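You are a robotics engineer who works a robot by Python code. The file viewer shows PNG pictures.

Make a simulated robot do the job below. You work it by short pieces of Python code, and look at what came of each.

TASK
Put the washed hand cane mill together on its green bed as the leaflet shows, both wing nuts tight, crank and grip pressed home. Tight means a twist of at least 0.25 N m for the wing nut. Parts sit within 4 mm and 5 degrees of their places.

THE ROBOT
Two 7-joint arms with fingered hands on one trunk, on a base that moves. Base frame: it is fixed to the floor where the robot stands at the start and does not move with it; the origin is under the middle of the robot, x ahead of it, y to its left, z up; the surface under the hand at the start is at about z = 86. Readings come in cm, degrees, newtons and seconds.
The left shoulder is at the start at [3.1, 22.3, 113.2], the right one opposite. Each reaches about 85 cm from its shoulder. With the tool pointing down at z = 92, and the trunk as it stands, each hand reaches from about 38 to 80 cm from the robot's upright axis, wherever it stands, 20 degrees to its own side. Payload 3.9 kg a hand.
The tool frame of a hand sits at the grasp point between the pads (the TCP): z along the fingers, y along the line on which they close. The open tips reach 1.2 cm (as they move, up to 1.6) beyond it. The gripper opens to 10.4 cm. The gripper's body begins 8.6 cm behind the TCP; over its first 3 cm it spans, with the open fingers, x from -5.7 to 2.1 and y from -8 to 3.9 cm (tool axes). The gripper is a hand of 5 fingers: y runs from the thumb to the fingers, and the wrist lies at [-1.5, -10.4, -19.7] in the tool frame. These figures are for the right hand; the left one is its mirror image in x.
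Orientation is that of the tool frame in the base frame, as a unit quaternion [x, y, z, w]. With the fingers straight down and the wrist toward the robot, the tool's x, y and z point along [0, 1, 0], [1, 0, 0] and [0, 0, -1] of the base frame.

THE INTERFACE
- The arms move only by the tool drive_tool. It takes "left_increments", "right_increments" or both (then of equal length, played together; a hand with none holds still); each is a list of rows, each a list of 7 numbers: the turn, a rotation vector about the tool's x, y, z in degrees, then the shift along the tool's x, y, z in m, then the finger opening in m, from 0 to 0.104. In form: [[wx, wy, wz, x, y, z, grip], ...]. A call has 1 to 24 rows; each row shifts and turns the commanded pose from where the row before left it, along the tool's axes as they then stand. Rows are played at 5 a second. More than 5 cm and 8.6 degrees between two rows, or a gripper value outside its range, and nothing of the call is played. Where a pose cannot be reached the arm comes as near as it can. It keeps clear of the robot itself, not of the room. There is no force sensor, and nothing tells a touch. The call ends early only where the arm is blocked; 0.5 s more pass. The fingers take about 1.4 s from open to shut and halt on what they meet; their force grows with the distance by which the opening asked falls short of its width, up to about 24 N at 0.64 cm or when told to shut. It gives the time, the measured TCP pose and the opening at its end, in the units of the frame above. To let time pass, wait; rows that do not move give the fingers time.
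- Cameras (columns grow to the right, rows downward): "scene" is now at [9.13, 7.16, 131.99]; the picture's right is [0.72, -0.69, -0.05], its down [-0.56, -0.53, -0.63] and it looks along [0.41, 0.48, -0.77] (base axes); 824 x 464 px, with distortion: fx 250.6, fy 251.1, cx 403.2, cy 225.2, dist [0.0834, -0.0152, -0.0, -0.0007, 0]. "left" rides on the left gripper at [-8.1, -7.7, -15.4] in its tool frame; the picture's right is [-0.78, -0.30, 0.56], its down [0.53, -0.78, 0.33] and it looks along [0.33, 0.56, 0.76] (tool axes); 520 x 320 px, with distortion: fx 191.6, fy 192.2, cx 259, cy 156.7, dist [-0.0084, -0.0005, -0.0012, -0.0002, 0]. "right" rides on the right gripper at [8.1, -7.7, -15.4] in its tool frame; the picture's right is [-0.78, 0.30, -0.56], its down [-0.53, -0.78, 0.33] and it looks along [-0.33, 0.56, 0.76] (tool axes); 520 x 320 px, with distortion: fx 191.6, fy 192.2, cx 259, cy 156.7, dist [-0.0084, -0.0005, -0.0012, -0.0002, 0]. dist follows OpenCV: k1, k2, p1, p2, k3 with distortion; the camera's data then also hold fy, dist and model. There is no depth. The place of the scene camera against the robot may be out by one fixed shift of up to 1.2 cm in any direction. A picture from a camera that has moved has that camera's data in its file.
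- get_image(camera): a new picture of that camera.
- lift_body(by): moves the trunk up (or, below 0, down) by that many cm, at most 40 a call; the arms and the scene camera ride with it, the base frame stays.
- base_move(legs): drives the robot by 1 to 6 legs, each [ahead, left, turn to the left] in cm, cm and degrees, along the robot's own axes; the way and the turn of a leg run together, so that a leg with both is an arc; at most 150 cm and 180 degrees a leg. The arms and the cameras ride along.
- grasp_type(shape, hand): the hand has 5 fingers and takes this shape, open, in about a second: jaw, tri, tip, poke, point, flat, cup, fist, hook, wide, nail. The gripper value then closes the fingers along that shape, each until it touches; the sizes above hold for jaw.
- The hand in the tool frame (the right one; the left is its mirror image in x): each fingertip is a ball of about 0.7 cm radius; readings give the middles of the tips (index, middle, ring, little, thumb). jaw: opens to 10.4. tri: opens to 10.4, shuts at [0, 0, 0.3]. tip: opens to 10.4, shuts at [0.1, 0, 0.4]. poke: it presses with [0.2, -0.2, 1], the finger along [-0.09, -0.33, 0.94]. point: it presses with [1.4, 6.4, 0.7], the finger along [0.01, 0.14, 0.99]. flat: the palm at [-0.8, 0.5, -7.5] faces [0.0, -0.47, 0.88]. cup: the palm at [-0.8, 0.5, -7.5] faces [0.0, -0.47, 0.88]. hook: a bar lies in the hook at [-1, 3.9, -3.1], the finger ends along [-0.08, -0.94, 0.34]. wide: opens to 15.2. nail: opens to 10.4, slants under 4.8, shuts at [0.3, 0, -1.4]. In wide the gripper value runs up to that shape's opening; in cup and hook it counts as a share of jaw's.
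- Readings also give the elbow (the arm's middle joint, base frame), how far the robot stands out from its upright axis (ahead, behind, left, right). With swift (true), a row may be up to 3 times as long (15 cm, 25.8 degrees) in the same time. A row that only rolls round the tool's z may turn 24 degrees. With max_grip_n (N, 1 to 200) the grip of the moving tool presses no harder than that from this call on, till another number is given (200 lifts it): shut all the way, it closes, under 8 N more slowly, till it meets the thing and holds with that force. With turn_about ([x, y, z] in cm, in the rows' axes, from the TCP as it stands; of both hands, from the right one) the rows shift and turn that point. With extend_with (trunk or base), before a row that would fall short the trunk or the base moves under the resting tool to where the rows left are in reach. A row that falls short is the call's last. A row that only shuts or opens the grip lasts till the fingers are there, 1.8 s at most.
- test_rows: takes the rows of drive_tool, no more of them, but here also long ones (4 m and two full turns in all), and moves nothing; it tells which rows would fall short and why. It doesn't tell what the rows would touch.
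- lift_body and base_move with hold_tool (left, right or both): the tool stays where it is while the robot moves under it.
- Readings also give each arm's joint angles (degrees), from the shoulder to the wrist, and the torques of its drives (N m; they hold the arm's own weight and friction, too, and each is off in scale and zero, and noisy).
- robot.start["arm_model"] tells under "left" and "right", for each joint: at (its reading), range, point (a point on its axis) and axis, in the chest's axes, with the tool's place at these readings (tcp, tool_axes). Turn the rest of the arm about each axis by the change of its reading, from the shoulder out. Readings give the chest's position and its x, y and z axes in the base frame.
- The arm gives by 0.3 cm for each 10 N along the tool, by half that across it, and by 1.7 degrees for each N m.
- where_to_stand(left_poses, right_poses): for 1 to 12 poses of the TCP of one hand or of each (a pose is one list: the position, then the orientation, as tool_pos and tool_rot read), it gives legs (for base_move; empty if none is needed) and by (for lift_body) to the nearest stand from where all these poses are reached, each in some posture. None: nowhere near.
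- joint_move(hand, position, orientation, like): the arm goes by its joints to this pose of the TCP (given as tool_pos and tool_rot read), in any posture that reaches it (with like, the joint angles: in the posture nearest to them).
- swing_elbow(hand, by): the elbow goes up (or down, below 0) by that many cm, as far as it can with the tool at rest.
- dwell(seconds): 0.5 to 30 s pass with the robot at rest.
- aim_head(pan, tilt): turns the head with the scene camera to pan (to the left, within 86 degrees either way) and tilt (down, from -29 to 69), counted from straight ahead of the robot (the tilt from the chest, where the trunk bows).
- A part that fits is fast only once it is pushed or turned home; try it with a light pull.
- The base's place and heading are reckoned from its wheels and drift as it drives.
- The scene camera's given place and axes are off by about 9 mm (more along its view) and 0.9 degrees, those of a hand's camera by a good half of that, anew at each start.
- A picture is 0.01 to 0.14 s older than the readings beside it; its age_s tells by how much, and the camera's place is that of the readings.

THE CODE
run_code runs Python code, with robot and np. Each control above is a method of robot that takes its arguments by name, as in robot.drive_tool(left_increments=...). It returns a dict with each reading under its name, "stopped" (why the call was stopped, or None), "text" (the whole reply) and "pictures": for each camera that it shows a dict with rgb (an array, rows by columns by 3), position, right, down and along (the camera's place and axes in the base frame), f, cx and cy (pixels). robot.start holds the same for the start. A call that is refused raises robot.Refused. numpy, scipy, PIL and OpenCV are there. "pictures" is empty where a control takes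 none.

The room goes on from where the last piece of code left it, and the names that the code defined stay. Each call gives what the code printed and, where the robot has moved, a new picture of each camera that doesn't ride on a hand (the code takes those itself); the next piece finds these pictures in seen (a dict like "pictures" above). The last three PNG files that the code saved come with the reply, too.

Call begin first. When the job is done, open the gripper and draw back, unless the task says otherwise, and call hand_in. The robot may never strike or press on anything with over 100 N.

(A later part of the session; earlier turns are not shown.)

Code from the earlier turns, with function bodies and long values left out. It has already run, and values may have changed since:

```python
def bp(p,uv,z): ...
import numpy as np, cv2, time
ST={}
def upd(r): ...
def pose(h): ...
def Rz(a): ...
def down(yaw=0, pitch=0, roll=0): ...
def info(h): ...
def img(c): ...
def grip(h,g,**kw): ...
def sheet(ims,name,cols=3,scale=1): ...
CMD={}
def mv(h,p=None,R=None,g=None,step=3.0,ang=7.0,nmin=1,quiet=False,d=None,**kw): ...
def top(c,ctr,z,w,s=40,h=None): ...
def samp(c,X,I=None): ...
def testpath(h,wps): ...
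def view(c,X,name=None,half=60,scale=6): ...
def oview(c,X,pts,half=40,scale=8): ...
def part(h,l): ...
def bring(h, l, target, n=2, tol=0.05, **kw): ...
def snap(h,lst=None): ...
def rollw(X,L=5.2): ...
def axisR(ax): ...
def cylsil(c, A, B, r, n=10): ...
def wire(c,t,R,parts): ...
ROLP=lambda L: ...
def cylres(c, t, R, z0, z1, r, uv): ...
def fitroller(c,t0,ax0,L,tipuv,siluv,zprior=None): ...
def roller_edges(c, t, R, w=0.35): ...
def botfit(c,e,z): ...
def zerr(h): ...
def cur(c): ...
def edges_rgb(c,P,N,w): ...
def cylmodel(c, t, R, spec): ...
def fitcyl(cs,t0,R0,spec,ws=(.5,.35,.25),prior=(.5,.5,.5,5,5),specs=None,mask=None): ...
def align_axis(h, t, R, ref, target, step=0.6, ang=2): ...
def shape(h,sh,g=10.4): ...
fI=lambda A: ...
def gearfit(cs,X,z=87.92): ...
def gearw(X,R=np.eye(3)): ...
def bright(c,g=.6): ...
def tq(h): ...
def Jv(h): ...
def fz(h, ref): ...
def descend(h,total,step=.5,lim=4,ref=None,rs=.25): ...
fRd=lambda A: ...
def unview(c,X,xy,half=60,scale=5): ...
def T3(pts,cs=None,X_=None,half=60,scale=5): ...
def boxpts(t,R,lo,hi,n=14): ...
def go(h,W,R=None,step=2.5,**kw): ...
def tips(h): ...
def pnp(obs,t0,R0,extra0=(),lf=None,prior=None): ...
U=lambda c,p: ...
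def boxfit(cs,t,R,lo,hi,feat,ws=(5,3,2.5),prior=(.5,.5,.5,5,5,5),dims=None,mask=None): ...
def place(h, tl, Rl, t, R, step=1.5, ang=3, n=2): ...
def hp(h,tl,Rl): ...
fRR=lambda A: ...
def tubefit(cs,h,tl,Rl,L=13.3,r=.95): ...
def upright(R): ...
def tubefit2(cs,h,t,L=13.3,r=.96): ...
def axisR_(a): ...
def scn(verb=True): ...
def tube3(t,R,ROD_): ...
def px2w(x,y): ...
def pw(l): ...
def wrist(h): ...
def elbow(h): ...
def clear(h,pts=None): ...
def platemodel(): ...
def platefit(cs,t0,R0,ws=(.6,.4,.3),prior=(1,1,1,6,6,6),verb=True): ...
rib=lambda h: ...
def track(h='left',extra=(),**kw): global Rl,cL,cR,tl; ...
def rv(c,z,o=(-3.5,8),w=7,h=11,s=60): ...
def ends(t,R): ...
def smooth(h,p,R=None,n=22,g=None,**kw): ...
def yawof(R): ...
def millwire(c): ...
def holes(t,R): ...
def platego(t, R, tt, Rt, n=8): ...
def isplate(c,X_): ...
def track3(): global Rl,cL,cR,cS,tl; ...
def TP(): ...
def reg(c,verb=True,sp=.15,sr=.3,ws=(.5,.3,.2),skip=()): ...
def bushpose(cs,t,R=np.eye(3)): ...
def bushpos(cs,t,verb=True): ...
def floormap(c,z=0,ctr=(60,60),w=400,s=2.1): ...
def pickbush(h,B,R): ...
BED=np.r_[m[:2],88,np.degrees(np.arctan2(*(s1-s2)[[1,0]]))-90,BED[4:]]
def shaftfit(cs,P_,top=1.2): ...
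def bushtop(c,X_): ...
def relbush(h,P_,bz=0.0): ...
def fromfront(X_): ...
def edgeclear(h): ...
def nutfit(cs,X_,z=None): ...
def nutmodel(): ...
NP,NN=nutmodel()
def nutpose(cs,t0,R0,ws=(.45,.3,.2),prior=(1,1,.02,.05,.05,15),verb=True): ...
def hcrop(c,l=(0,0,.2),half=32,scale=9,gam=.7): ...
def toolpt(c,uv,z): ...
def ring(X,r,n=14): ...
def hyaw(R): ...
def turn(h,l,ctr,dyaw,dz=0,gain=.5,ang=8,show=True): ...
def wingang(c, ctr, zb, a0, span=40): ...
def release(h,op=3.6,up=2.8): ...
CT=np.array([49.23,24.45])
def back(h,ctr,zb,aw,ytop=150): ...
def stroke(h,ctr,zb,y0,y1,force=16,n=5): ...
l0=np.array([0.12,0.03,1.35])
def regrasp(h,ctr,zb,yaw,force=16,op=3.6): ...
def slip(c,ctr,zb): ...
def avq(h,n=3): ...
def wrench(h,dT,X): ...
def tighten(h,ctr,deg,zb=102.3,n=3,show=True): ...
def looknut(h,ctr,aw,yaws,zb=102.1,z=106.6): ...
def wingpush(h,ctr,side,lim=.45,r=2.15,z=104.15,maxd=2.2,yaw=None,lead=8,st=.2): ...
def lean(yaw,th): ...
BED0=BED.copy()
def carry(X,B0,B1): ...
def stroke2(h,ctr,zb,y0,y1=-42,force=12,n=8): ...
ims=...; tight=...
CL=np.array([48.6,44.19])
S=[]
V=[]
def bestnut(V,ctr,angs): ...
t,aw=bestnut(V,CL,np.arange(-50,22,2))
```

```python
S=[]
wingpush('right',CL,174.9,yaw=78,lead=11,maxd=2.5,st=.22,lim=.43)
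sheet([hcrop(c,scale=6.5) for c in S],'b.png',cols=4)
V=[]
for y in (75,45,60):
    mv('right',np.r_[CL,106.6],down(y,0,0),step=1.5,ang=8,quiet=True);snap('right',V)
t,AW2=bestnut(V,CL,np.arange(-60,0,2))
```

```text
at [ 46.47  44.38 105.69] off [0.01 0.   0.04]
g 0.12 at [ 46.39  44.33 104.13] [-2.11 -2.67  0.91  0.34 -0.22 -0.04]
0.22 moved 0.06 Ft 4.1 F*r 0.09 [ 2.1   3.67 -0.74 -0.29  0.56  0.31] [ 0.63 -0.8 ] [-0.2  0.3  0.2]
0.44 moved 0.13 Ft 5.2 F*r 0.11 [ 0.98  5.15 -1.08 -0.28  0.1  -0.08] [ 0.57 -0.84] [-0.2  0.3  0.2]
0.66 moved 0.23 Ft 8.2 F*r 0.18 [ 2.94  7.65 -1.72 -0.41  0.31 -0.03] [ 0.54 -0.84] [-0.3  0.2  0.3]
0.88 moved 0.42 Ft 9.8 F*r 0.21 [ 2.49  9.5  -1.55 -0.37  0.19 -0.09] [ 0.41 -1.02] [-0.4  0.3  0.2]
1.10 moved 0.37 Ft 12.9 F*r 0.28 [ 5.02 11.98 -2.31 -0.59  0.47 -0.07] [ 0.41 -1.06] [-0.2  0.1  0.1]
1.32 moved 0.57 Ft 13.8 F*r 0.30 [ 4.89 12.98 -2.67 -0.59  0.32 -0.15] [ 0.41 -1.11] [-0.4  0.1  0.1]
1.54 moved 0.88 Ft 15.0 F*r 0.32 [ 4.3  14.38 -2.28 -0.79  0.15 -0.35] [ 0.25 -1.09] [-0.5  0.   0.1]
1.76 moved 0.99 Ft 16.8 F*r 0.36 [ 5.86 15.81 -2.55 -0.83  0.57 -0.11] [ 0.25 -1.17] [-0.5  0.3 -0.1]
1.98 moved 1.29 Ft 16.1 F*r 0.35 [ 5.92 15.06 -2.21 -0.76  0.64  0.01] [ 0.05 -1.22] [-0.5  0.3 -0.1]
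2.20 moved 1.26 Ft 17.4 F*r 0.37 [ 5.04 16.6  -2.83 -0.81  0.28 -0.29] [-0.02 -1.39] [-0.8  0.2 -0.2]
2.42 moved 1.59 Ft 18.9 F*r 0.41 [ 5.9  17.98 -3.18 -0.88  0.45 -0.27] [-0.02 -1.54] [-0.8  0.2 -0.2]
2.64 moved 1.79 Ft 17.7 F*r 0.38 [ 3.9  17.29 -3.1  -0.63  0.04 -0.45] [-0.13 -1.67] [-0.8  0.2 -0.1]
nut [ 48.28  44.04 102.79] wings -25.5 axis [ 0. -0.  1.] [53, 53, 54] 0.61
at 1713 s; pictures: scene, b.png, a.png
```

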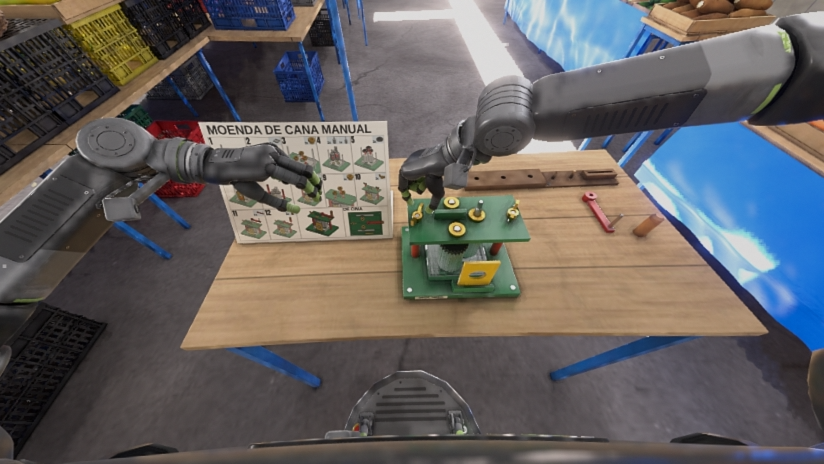

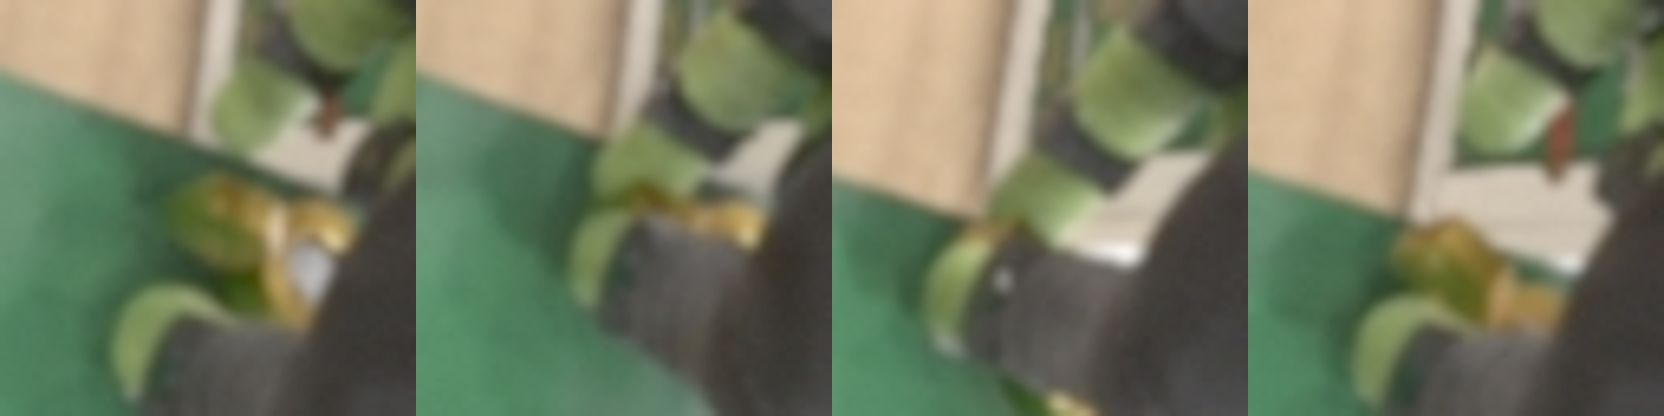

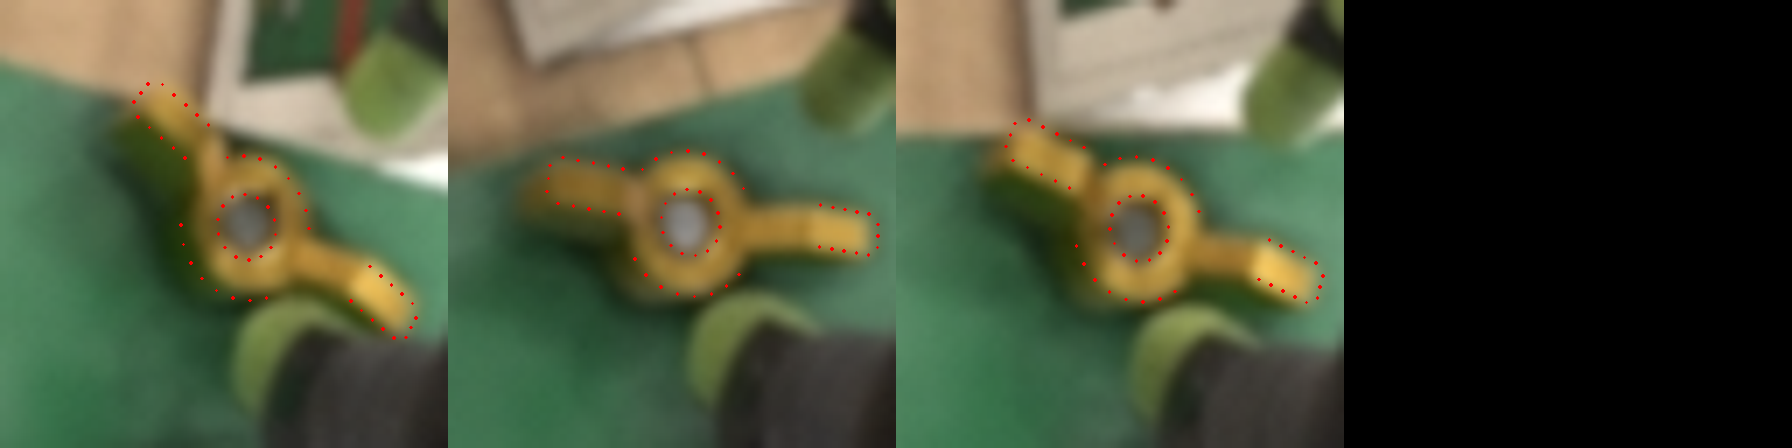

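```python
def wingpush2(h,ctr,side,lim=.5,r=2.4,z=104.2,maxd=2.8,lead=9,st=.25,dy=-14):
    d=Rz(side)[:,0];tg=-Rz(side-lead)[:,1];yaw=side-90+dy
    P=np.r_[ctr[:2],z]+r*d
    mv(h,P+[0,0,2.6],down(yaw,0,0),g=2.6,step=1.5,quiet=True)
    bring(h,np.zeros(3),P+[0,0,1.5]);mv(h,d=P-pose(h)[0],step=.6,quiet=True)
    upd(robot.dwell(seconds=.5));q0=avq(h,3);S.append(snap(h))
    grip(h,1.3);grip(h,0,max_grip_n=200);S.append(snap(h));p0=pose(h)[0];done=0
    while done<maxd:
        mv(h,d=st*tg,quiet=True);done+=st
        W_=wrench(h,avq(h,2)-q0,np.r_[ctr[:2],z-.3]);p,R=pose(h);T_=np.array(ST[h+'_fingertips'])[[0,4]]@R.T+p
        rr=T_[1]-np.r_[ctr[:2],0];M=-np.cross(rr,W_[:3])[2]/100
        print(f'{done:.2f} moved {(p-p0)@tg:.2f} F {W_[:3].round(1)} thumb r {np.linalg.norm(rr[:2]):.2f} ang {np.degrees(np.arctan2(rr[1],rr[0]))%360:.0f} rxF {M:.2f} Mz {W_[5]:.2f}')
        if M>lim or np.linalg.norm(W_[:3])>26: break
    S.append(snap(h))
    e=(CMD[h][0]-pose(h)[0])@tg
    mv(h,d=-(max(e,0)+.5)*tg,quiet=True);grip(h,2.8);S.append(snap(h));mv(h,d=[0,0,2.8],step=1.4,quiet=True)
S=[]
wingpush2('right',CL,154.5)
sheet([hcrop(c,scale=6.5) for c in S],'b.png',cols=4)
V=[]
for y in (20,60,100):
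    mv('right',np.r_[CL,106.8],down(y,0,0),step=1.5,ang=8,quiet=True);snap('right',V)
t,AW2=bestnut(V,CL,np.arange(-70,0,2))
```

```text
at [ 46.35  45.18 105.72] off [-0.08 -0.04  0.02]
0.25 moved 0.05 F [2.9 4.8 1. ] thumb r 2.60 ang 168 rxF 0.14 Mz -0.31
0.50 moved 0.15 F [ 4.3  8.8 -0.2] thumb r 2.69 ang 169 rxF 0.25 Mz -0.67
0.75 moved 0.11 F [ 5.5 10.  -0.2] thumb r 2.72 ang 173 rxF 0.29 Mz -0.67
1.00 moved 0.37 F [ 8.4 13.6 -0.8] thumb r 2.81 ang 168 rxF 0.42 Mz -0.81
1.25 moved 0.49 F [ 8.3 13.6 -1.1] thumb r 2.70 ang 167 rxF 0.41 Mz -0.79
1.50 moved 0.63 F [ 9.3 15.7 -1.8] thumb r 2.72 ang 164 rxF 0.48 Mz -1.02
1.75 moved 0.90 F [ 8.4 15.7 -2.4] thumb r 2.52 ang 161 rxF 0.44 Mz -1.05
2.00 moved 0.94 F [ 9.6 14.1 -3.6] thumb r 2.70 ang 165 rxF 0.43 Mz -0.87
2.25 moved 1.21 F [11.2 17.6 -2.8] thumb r 2.64 ang 162 rxF 0.53 Mz -1.12
nut [ 48.54  44.19 102.24] wings -33.3 axis [-0.  0.  1.] [56, 56, 43] 0.47
at 1738 s; pictures: scene, b.png, a.png
```

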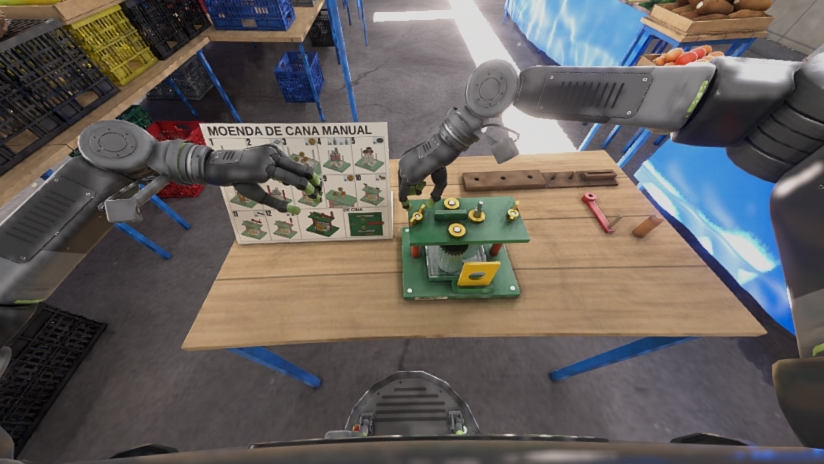

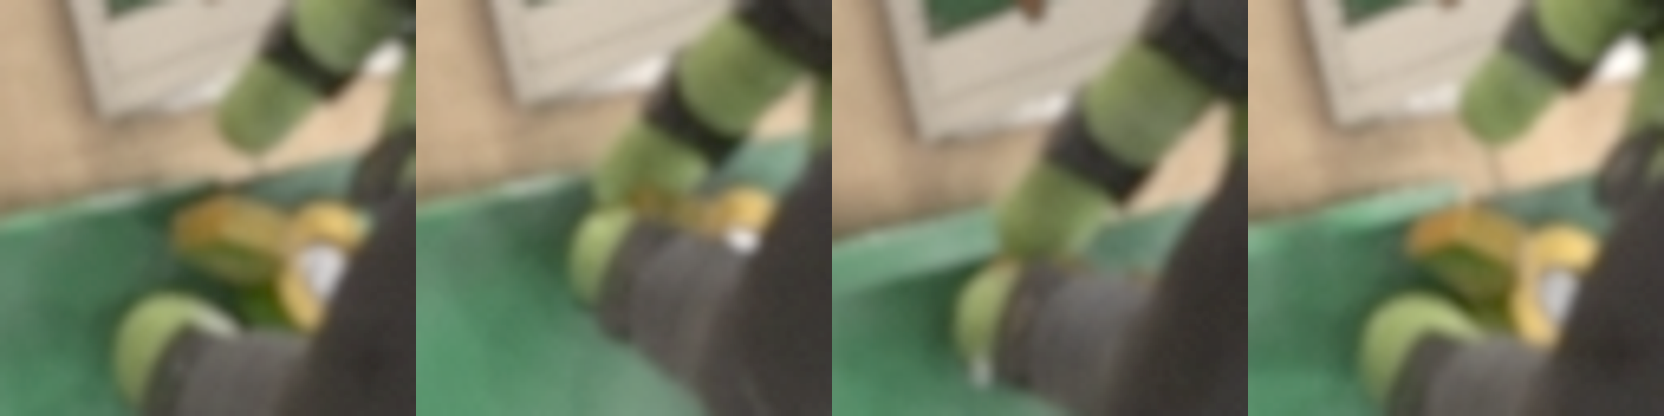

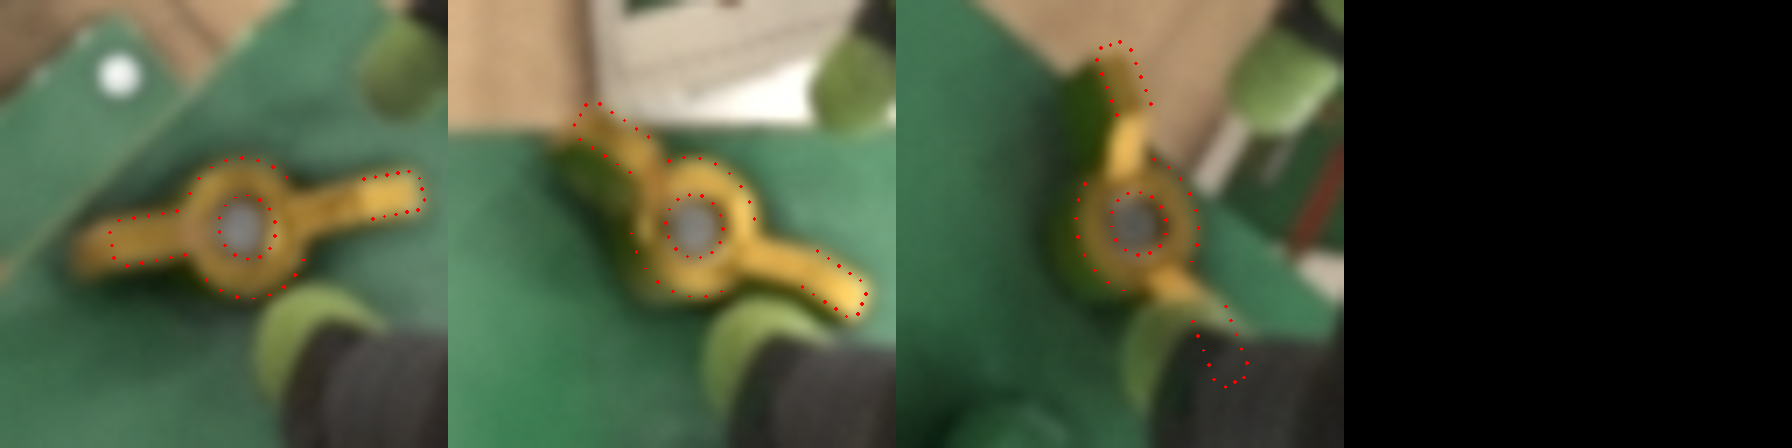

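```python
CT2=carry(np.r_[CT,0],BED0,BED)[:2];print(CT2)
go('right',[(np.r_[CL,112.],down(90,0,0)),(np.r_[CT2,112.],down(90,0,0))])
V=[]
for y in (100,60,25):
    mv('right',np.r_[CT2,106.8],down(y,0,0),step=1.5,ang=8,quiet=True);snap('right',V)
t,AW1=bestnut(V,CT2,np.arange(-70,0,2));print(info('right'))
```

```text
[48.84 24.28]
3 every row is in reach
right p=[ 48.88  23.97 112.09] yaw,pitch,roll=[89.9 -0.   0. ] g=2.87 q=[105.2, 60.5, -99.1, 99.0, 127.9, -70.4, -56.0] elbow=[ 25.  -4. 130.]
nut [ 48.82  24.12 102.2 ] wings -29.5 axis [ 0. -0.  1.] [43, 56, 56] 0.42
right p=[ 48.91  23.92 107.11] yaw,pitch,roll=[25.1  0.4  0.2] g=2.87 q=[108.9, 67.7, -110.7, 125.5, 70.3, -52.5, 40.8] elbow=[ 21.  -6. 130.]
at 1746 s; pictures: scene, a.png
```

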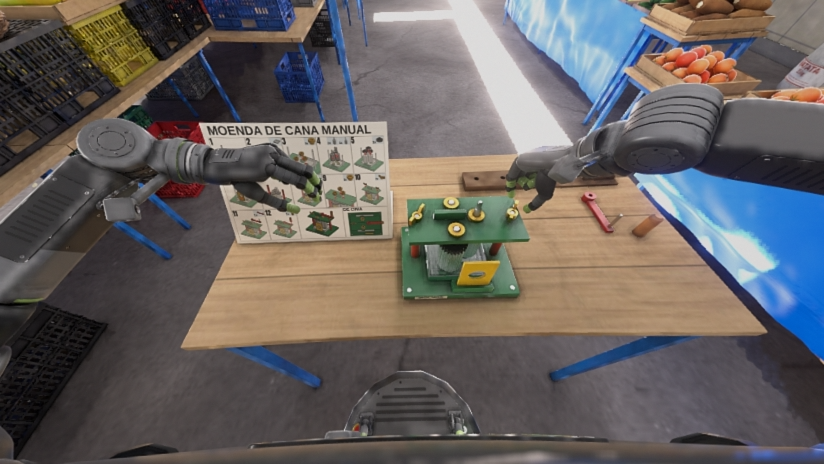

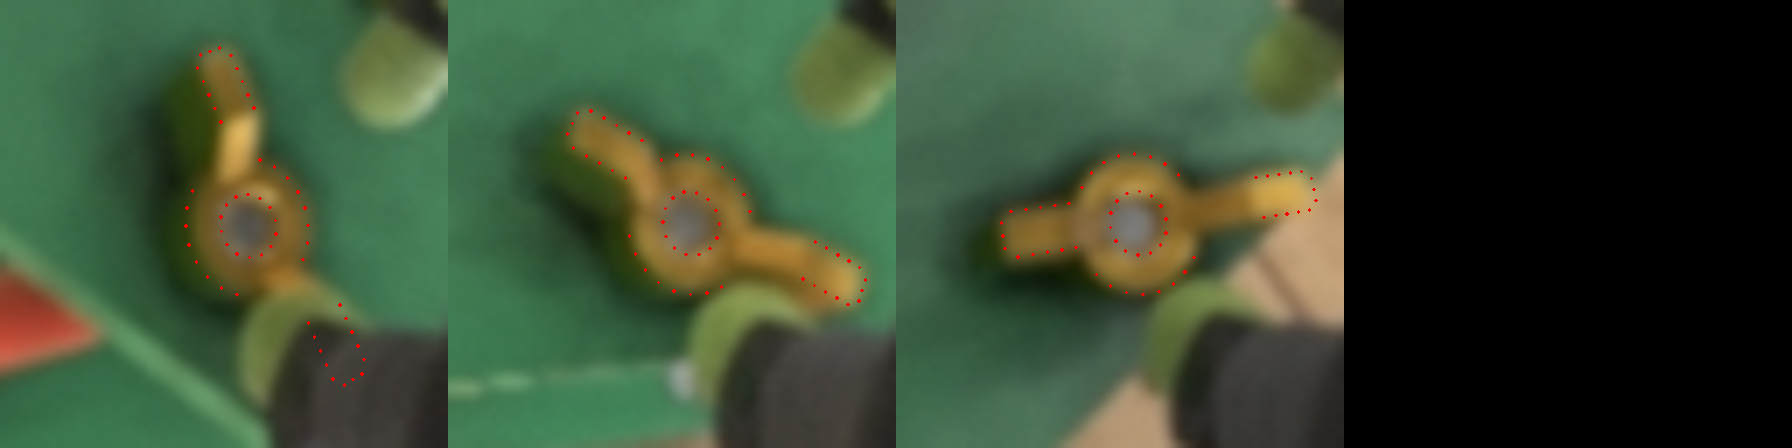

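```python
CT2=np.array([48.83,24.15]);S=[]
wingpush2('right',CT2,150.5)
sheet([hcrop(c,scale=6.5) for c in S],'b.png',cols=4)
V=[]
for y in (25,60,100):
    mv('right',np.r_[CT2,106.8],down(y,0,0),step=1.5,ang=8,quiet=True);snap('right',V)
t,AW1=bestnut(V,CT2,np.arange(-70,0,2))
```

```text
at [ 46.78  25.34 105.76] off [0.04 0.01 0.06]
0.25 moved 0.05 F [ 9.   1.6 -1.5] thumb r 2.90 ang 164 rxF 0.11 Mz -0.31
0.50 moved 0.11 F [10.5  4.3 -1.4] thumb r 2.77 ang 163 rxF 0.20 Mz -0.46
0.75 moved 0.26 F [12.   6.7 -1.5] thumb r 2.84 ang 164 rxF 0.28 Mz -0.58
1.00 moved 0.43 F [13.9  7.1 -2.2] thumb r 2.93 ang 163 rxF 0.32 Mz -0.50
1.25 moved 0.60 F [14.1  7.3 -2.6] thumb r 2.85 ang 160 rxF 0.33 Mz -0.54
1.50 moved 0.88 F [11.2  7.6 -1.8] thumb r 2.83 ang 155 rxF 0.33 Mz -0.73
1.75 moved 0.95 F [15.   9.8 -2.7] thumb r 2.75 ang 154 rxF 0.42 Mz -0.61
2.00 moved 1.19 F [15.5 12.2 -2.8] thumb r 2.74 ang 150 rxF 0.50 Mz -0.58
nut [ 48.68  24.13 102.49] wings -47.7 axis [-0. -0.  1.] [55, 54, 33] 0.75
at 1769 s; pictures: scene, b.png, a.png
```

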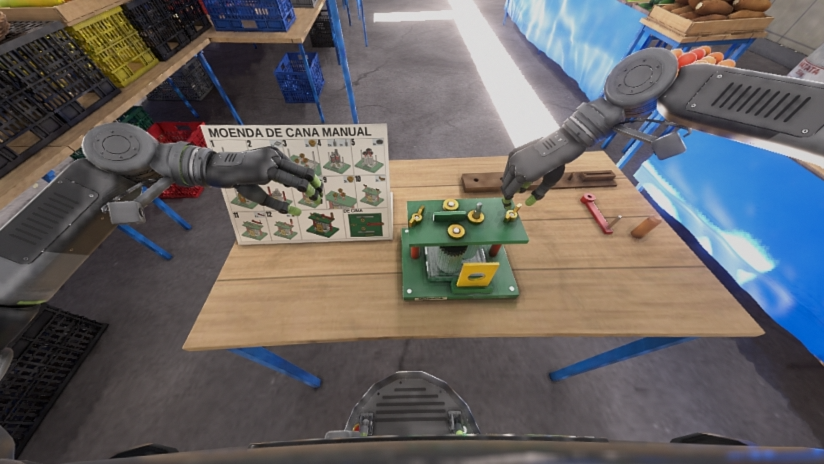

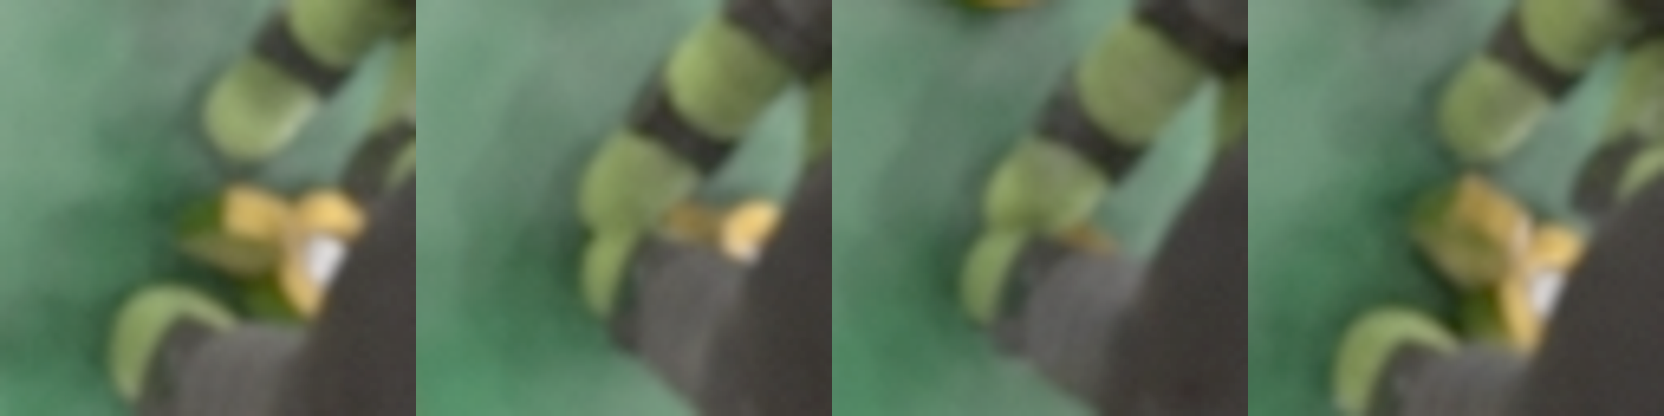

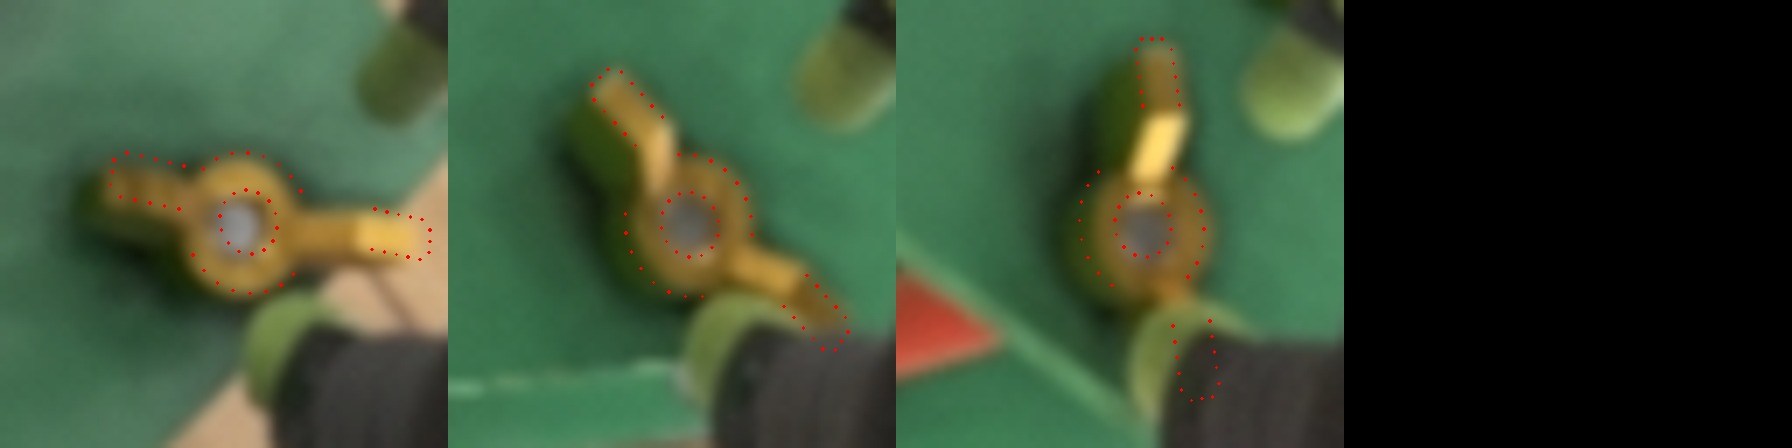

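```python
go('right',[(np.r_[CT2,110.],down(60,0,0)),(np.array([55,8,110.]),down(30,0,0))])
shape('right','tri',4.5)
go('right',[(np.array([60,-4,102.]),down(0,0,0))])
V=[];snap('right',V)
for y in (-45,-90):
    if testpath('right',[(np.array([62,-7,98.]),down(y,0,0))]):
        go('right',[(np.array([62,-7,98.]),down(y,0,0))]);snap('right',V)
sheet(V,'a.png',cols=2,scale=1.7)
```

```text
4 every row is in reach
right p=[ 55.13   7.69 110.26] yaw,pitch,roll=[30.1 -0.2 -0.1] g=2.93 q=[104.1, 75.7, -101.2, 96.4, 100.4, -55.8, -11.4] elbow=[ 18.  -8. 129.]
2 every row is in reach
right p=[ 59.95  -4.32 102.21] yaw,pitch,roll=[ 0.1 -0.1  0.2] g=4.5 q=[94.0, 72.6, -104.1, 78.8, 88.2, -43.4, 8.4] elbow=[ 20.  -7. 127.]
2 every row is in reach
2 every row is in reach
right p=[61.97 -7.28 98.25] yaw,pitch,roll=[-45.1  -0.3   0. ] g=4.5 q=[91.9, 62.5, -110.1, 74.3, 59.1, -56.0, 72.8] elbow=[ 25.  -5. 127.]
2 every row is in reach
2 every row is in reach
right p=[62.03 -7.34 98.19] yaw,pitch,roll=[-90.   -0.3   0.1] g=4.5 q=[89.1, 48.0, -108.1, 57.5, 63.2, -81.9, 106.3] elbow=[ 31.   1. 126.]
at 1783 s; pictures: scene, a.png
```

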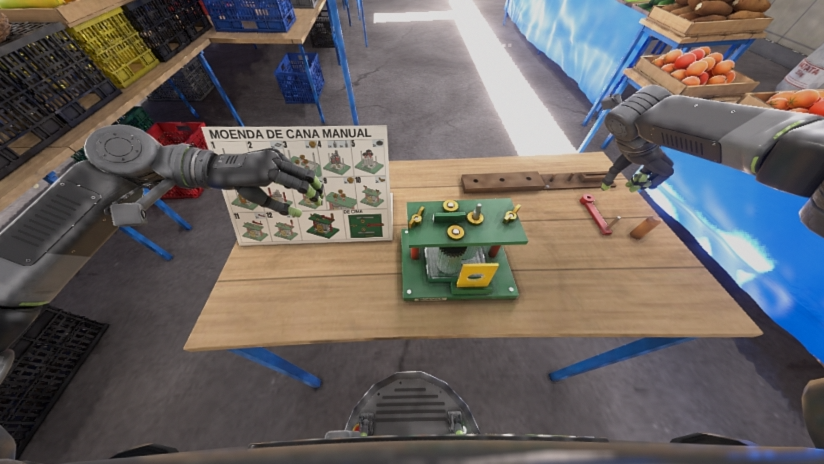

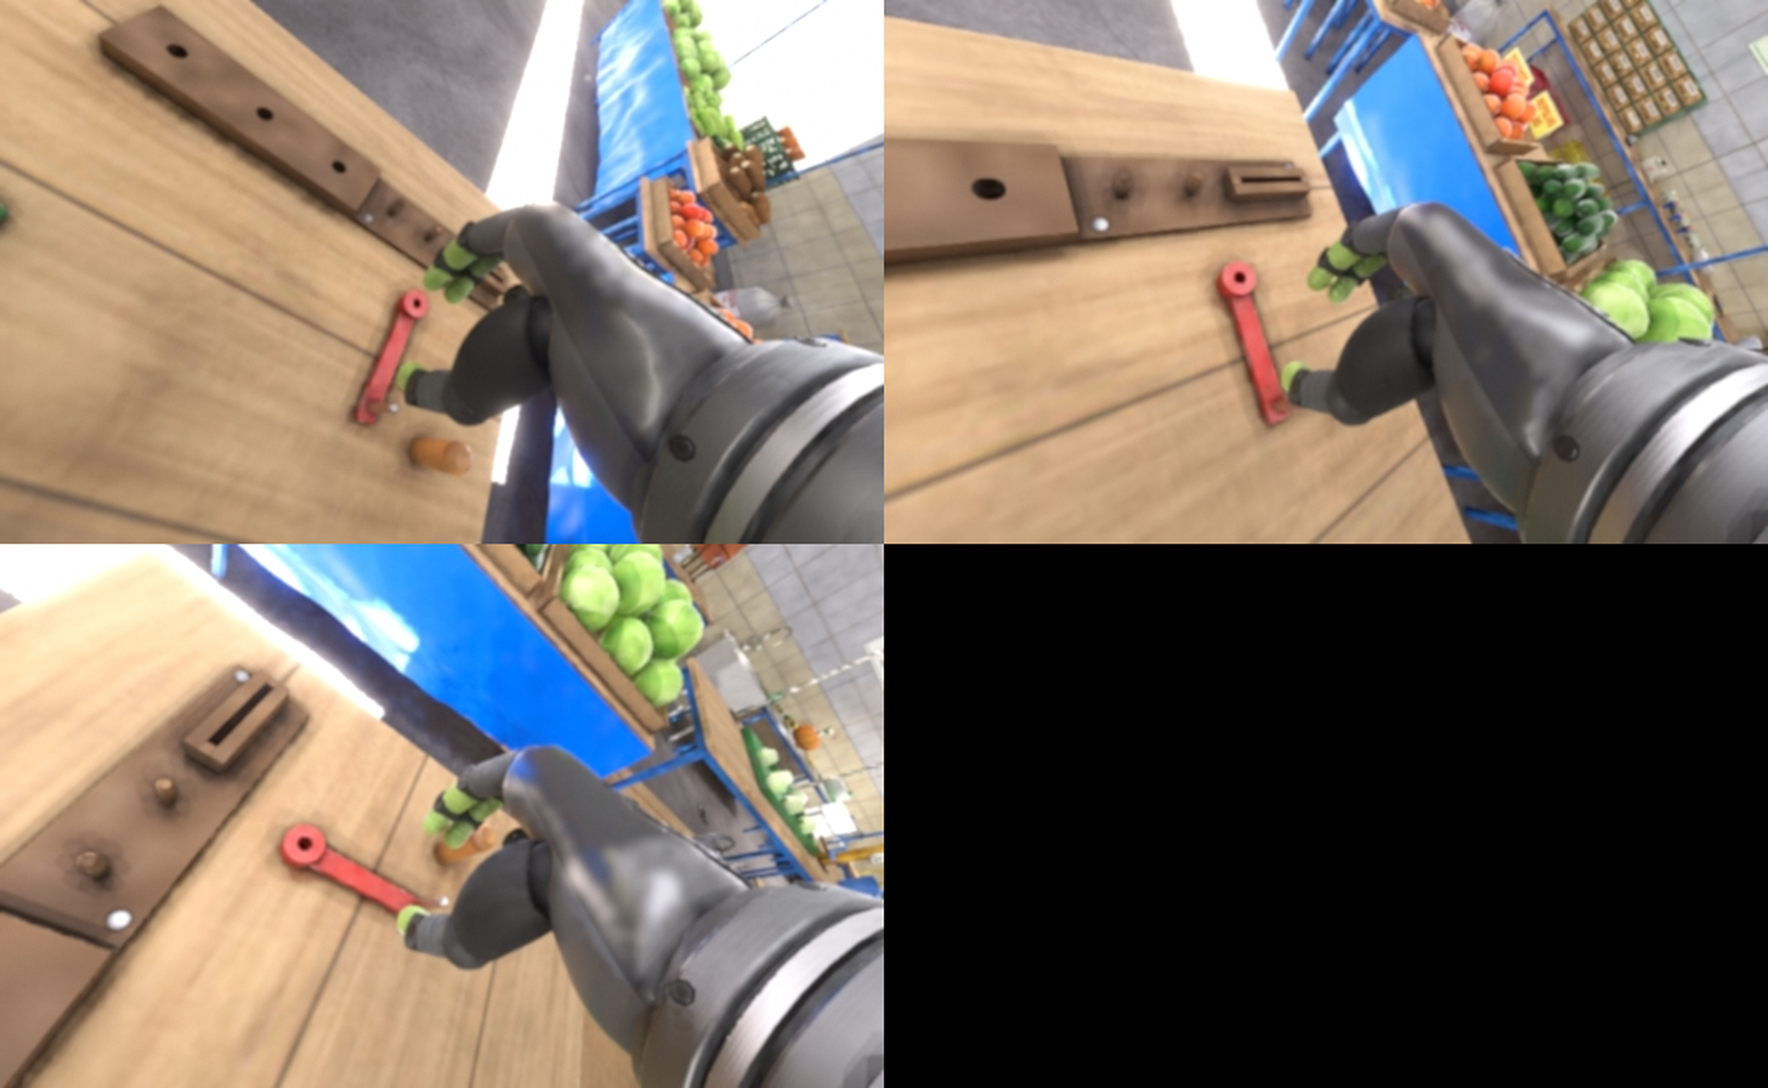

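```python
go('right',[(np.array([59,-3,96.]),down(-85,0,0))]);snap('right',V)
go('right',[(np.array([62,-2,96.]),down(-50,15,0))]);snap('right',V)
X=np.array([62,-7.6,87.5])
sheet([view(c,X,half=70,scale=4) for c in V],'a.png');print(len(V))
```

```text
1 every row is in reach
right p=[59.04 -3.36 96.09] yaw,pitch,roll=[-85.2   0.1   0.1] g=4.5 q=[89.2, 53.5, -108.4, 75.0, 59.0, -84.6, 113.9] elbow=[ 29.  -2. 125.]
2 every row is in reach
right p=[61.95 -2.33 96.24] yaw,pitch,roll=[-50.1  14.9   0. ] g=4.5 q=[90.4, 59.4, -115.5, 89.1, 33.3, -67.2, 104.9] elbow=[ 26.  -3. 126.]
5
at 1786 s; pictures: scene, a.png
```

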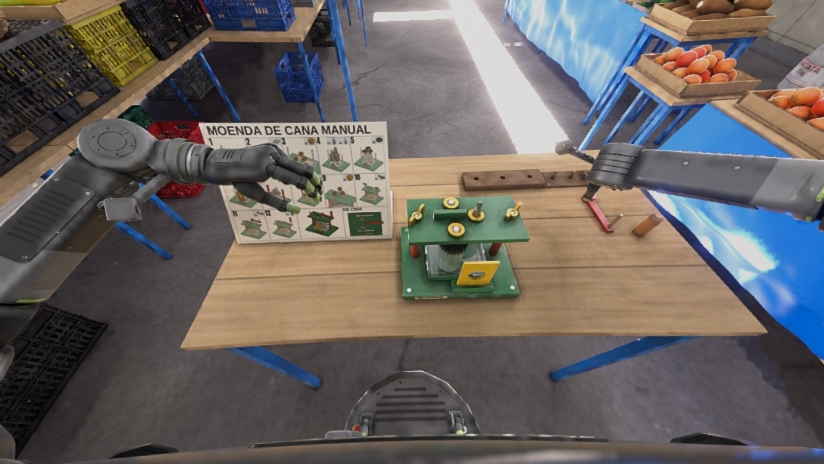

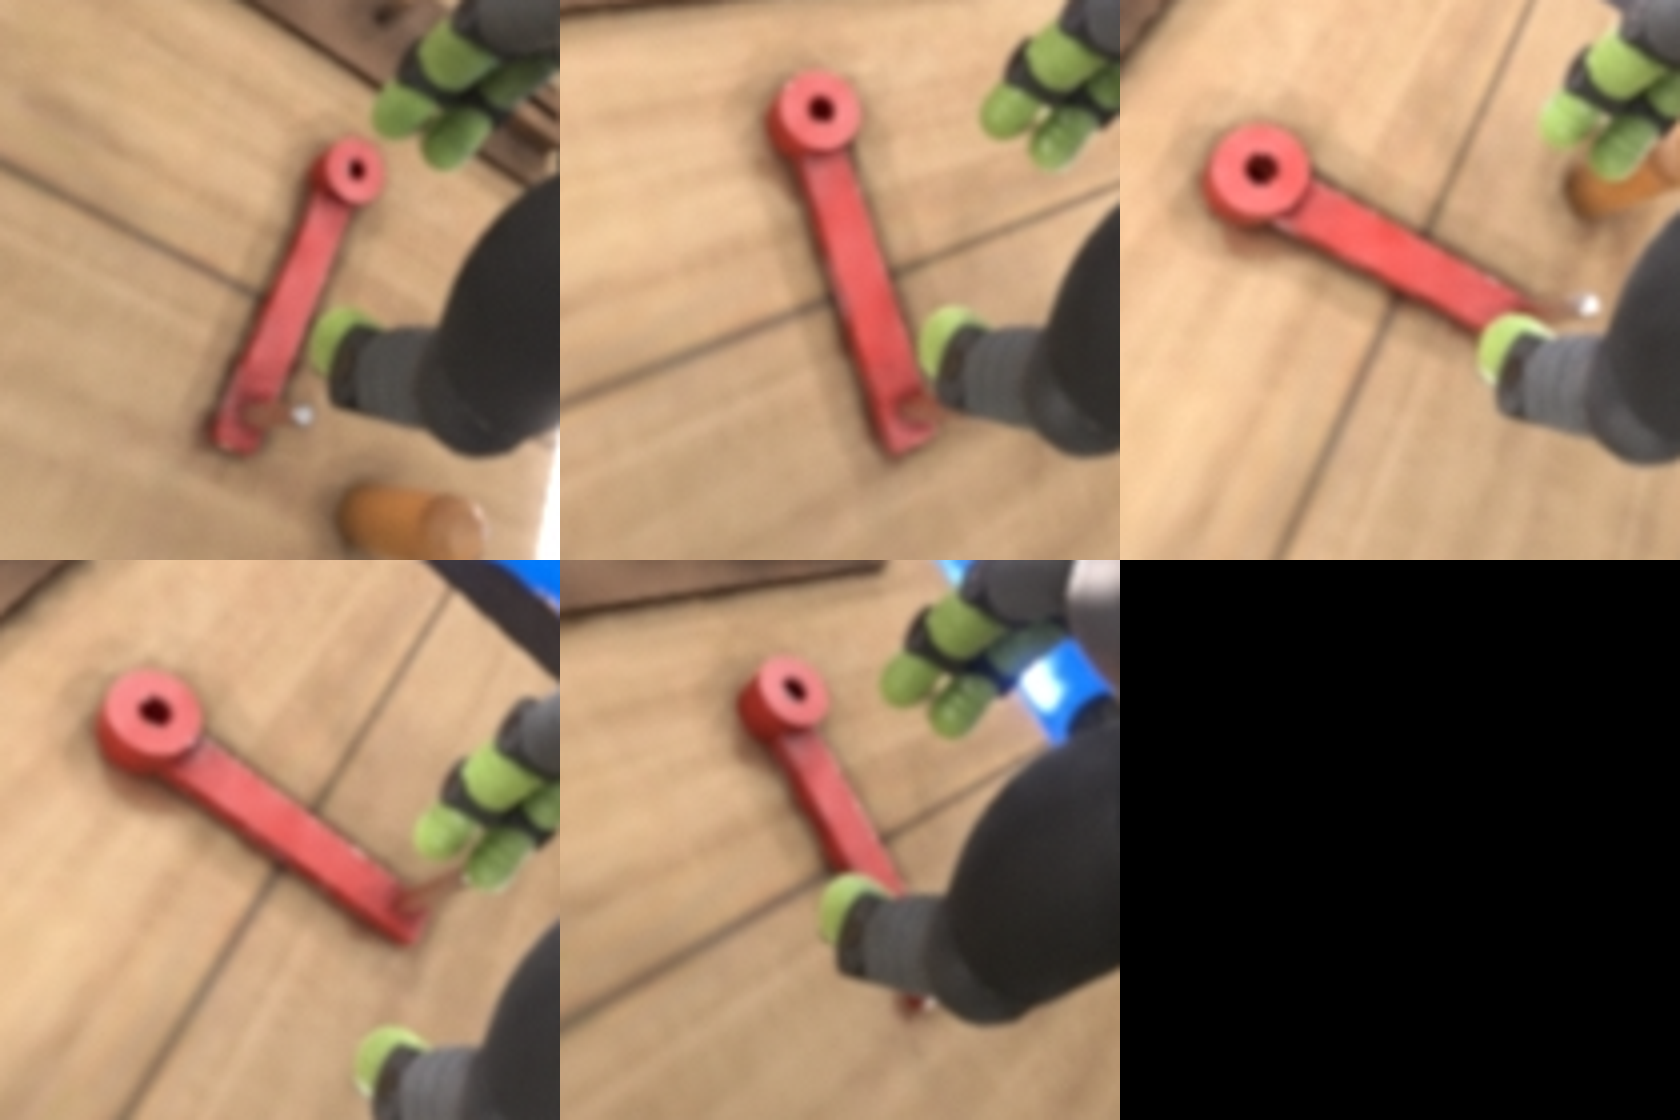

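```python
H=T3([(356,170),(261,109),(142,170),(155,151),(234,129)],V,X,70,4);print('hole',H)
PT=T3([(302,414),None,(469,305),None,None],V,X,70,4);print('pin top',PT)
PB=T3([(252,416),(355,410),None,(404,345),None],V,X,70,4);print('pin base',PB)
print('corner L',T3([(218,438),(332,452),None,(410,384),None],V,X,70,4))
print('corner R',T3([(252,452),(374,438),None,(430,352),None],V,X,70,4))
ims=[]
for z in (86.0,87.0,88.0):
    ims+= [top(c,[62,-7.6],z,6,s=45,h=16) for c in (V[1],V[3])]
sheet(ims,'a.png',cols=6)
sheet([view(V[3],H[0],half=22,scale=13),view(V[4],H[0],half=22,scale=13),view(V[2],H[0],half=22,scale=13)],'b.png')
```

```text
hole (array([68.15, -8.52, 88.02]), [array([0.16, 0.21]), array([-0.1 ,  0.45]), array([0.01, 0.63]), array([-0.45, -0.91]), array([-0.07, -0.06])])
pin top (array([57.07, -8.68, 91.71]), [array([0.37, 0.19]), array([-0.25,  0.38])])
pin base (array([56.95, -8.56, 87.51]), [array([0.05, 0.18]), array([-1.04,  0.34]), array([ 0.45, -0.72])])
corner L (array([55.83, -7.72, 86.86]), [array([-0.79, -0.17]), array([0.03, 0.31]), array([ 0.15, -0.91])])
corner R (array([55.79, -9.08, 87.37]), [array([-0.59,  0.14]), array([-0.59, -0.2 ]), array([ 0.58, -0.71])])
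at 1786 s; pictures: a.png, b.png
```

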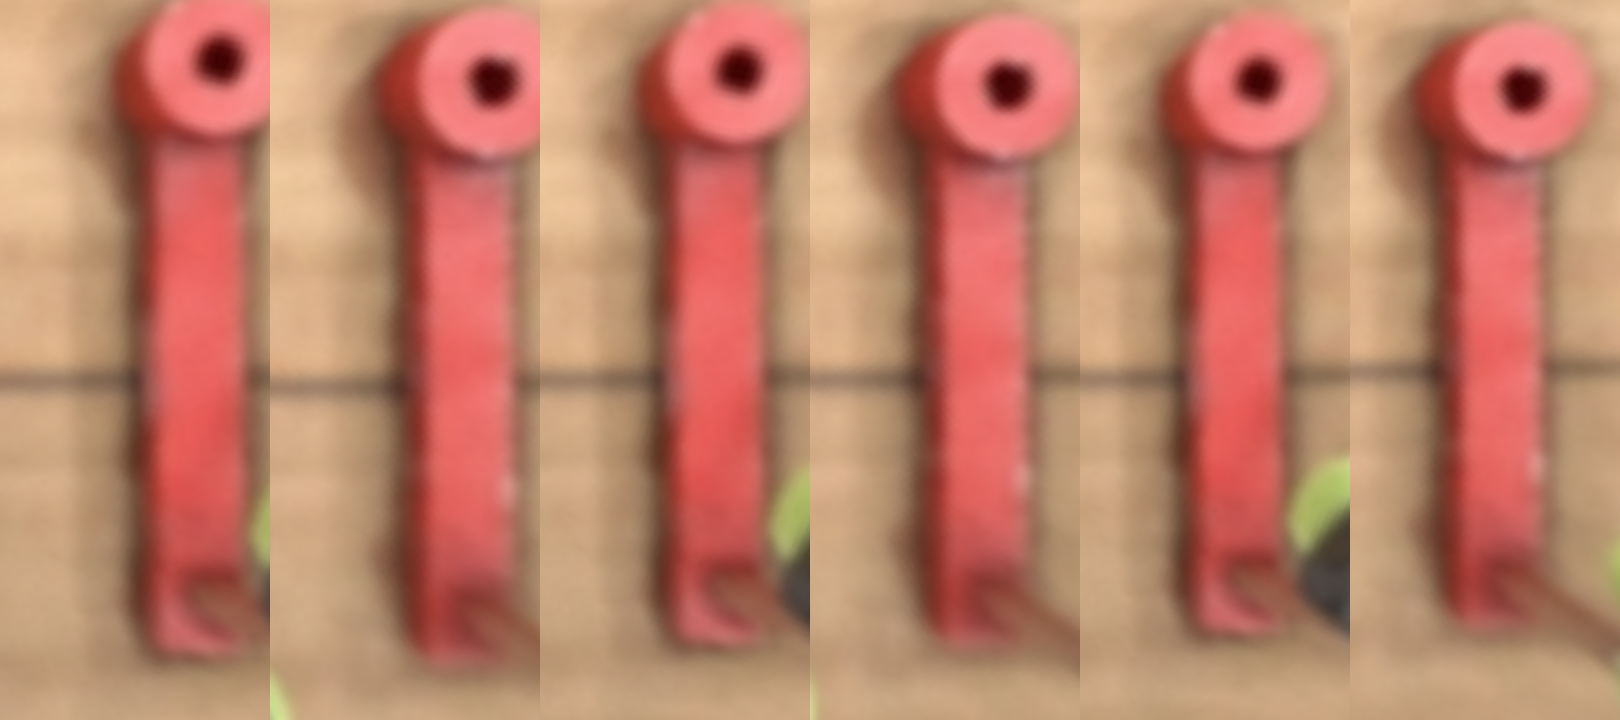

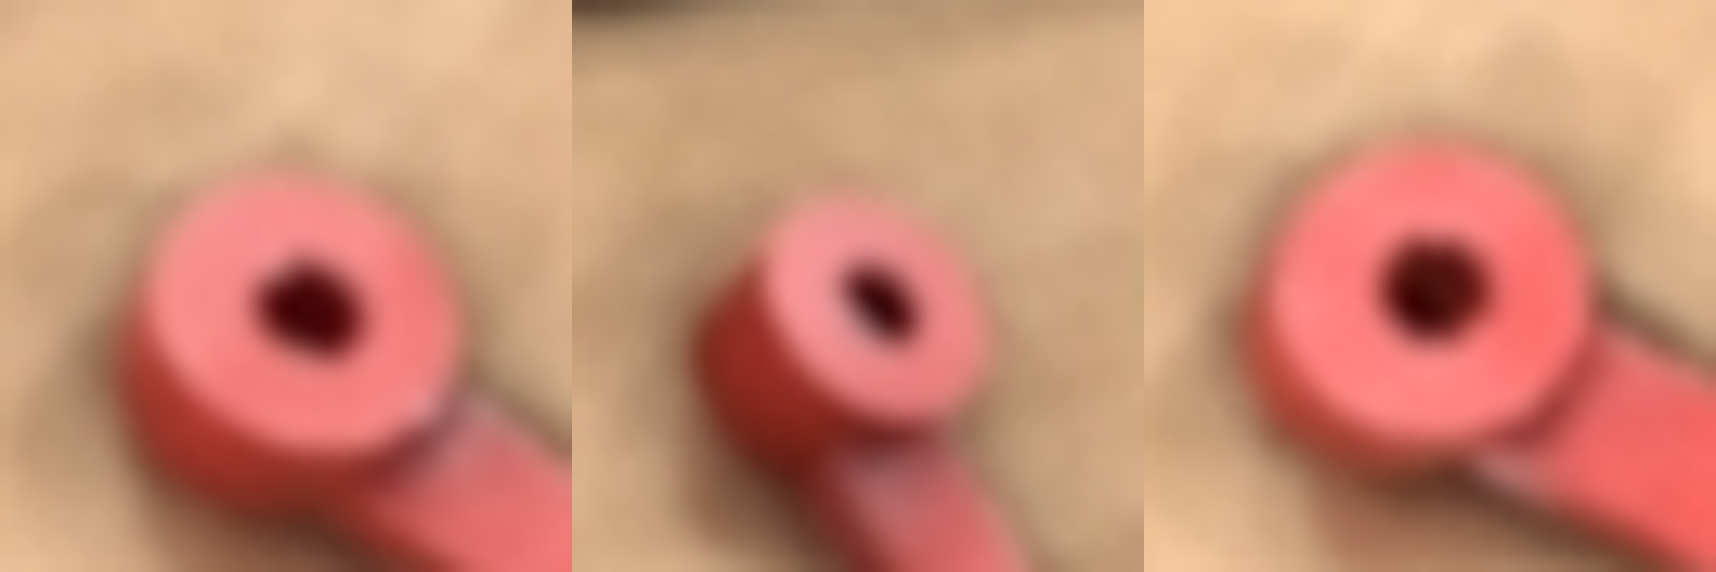

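```python
print('grip base',bp(V[0],unview(V[0],X,(372,517),70,4),86.0),'top',bp(V[0],unview(V[0],X,(455,530),70,4),92.8))
HUB=np.array([68.15,-8.52,88.0]);PIN=np.array([57.03,-8.6,91.75])
ac=np.degrees(np.arctan2(*(PIN-HUB)[[1,0]]));print(ac)
dC=Rz(ac)[:,0];G=np.r_[HUB[:2],87.15]+4.6*dC;yg=ac+90-360 if ac>0 else ac+90
print(G,yg)
go('right',[(G+[0,2,9],down(-85,0,0)),(G+[0,0,7],down(yg,0,0))],g=3.6)
go('right',[(G+[0,0,2.5],down(yg,0,0))],step=1.2)
bring('right',np.zeros(3),G+[0,0,1.8]);tips('right')
c=snap('right');cS=img('scene')
p,Rh=pose('right');T_=np.array(ST['right_fingertips'])[[0,1,4]]@Rh.T+p;T_[:,2]=86.8
sheet([oview(c,G,[T_,[HUB],ring(HUB,1.5,24)],half=75,scale=5),view(cS,G+[-3,-2,3],half=45,scale=8)],'a.png',cols=2)
```

```text
grip base [ 55.59 -15.94  86.  ] top [ 55.6 -15.3  92.8]
-179.58780725859768
[63.55 -8.55 87.15] -89.58780725859768
3 every row is in reach
right p=[63.45 -8.97 94.2 ] yaw,pitch,roll=[-89.7  -0.2   0.3] g=3.64 q=[83.2, 43.6, -105.2, 45.9, 62.6, -76.4, 101.9] elbow=[ 33.   2. 123.]
1 every row is in reach
right p=[63.54 -8.99 89.92] yaw,pitch,roll=[-89.7  -0.2   0.3] g=3.64 q=[77.5, 40.2, -104.0, 39.2, 62.3, -71.6, 101.8] elbow=[ 33.   4. 121.]
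at [63.47 -8.62 89.  ] off [-0.08 -0.06  0.05]
[[0.94, 2.53, 0.36], [-0.8, 2.53, 0.42], [-2.53, -0.75, -5.57], [-3.61, -0.82, -6.16], [0.05, -2.58, 0.27]]
at 1791 s; pictures: scene, a.png
```

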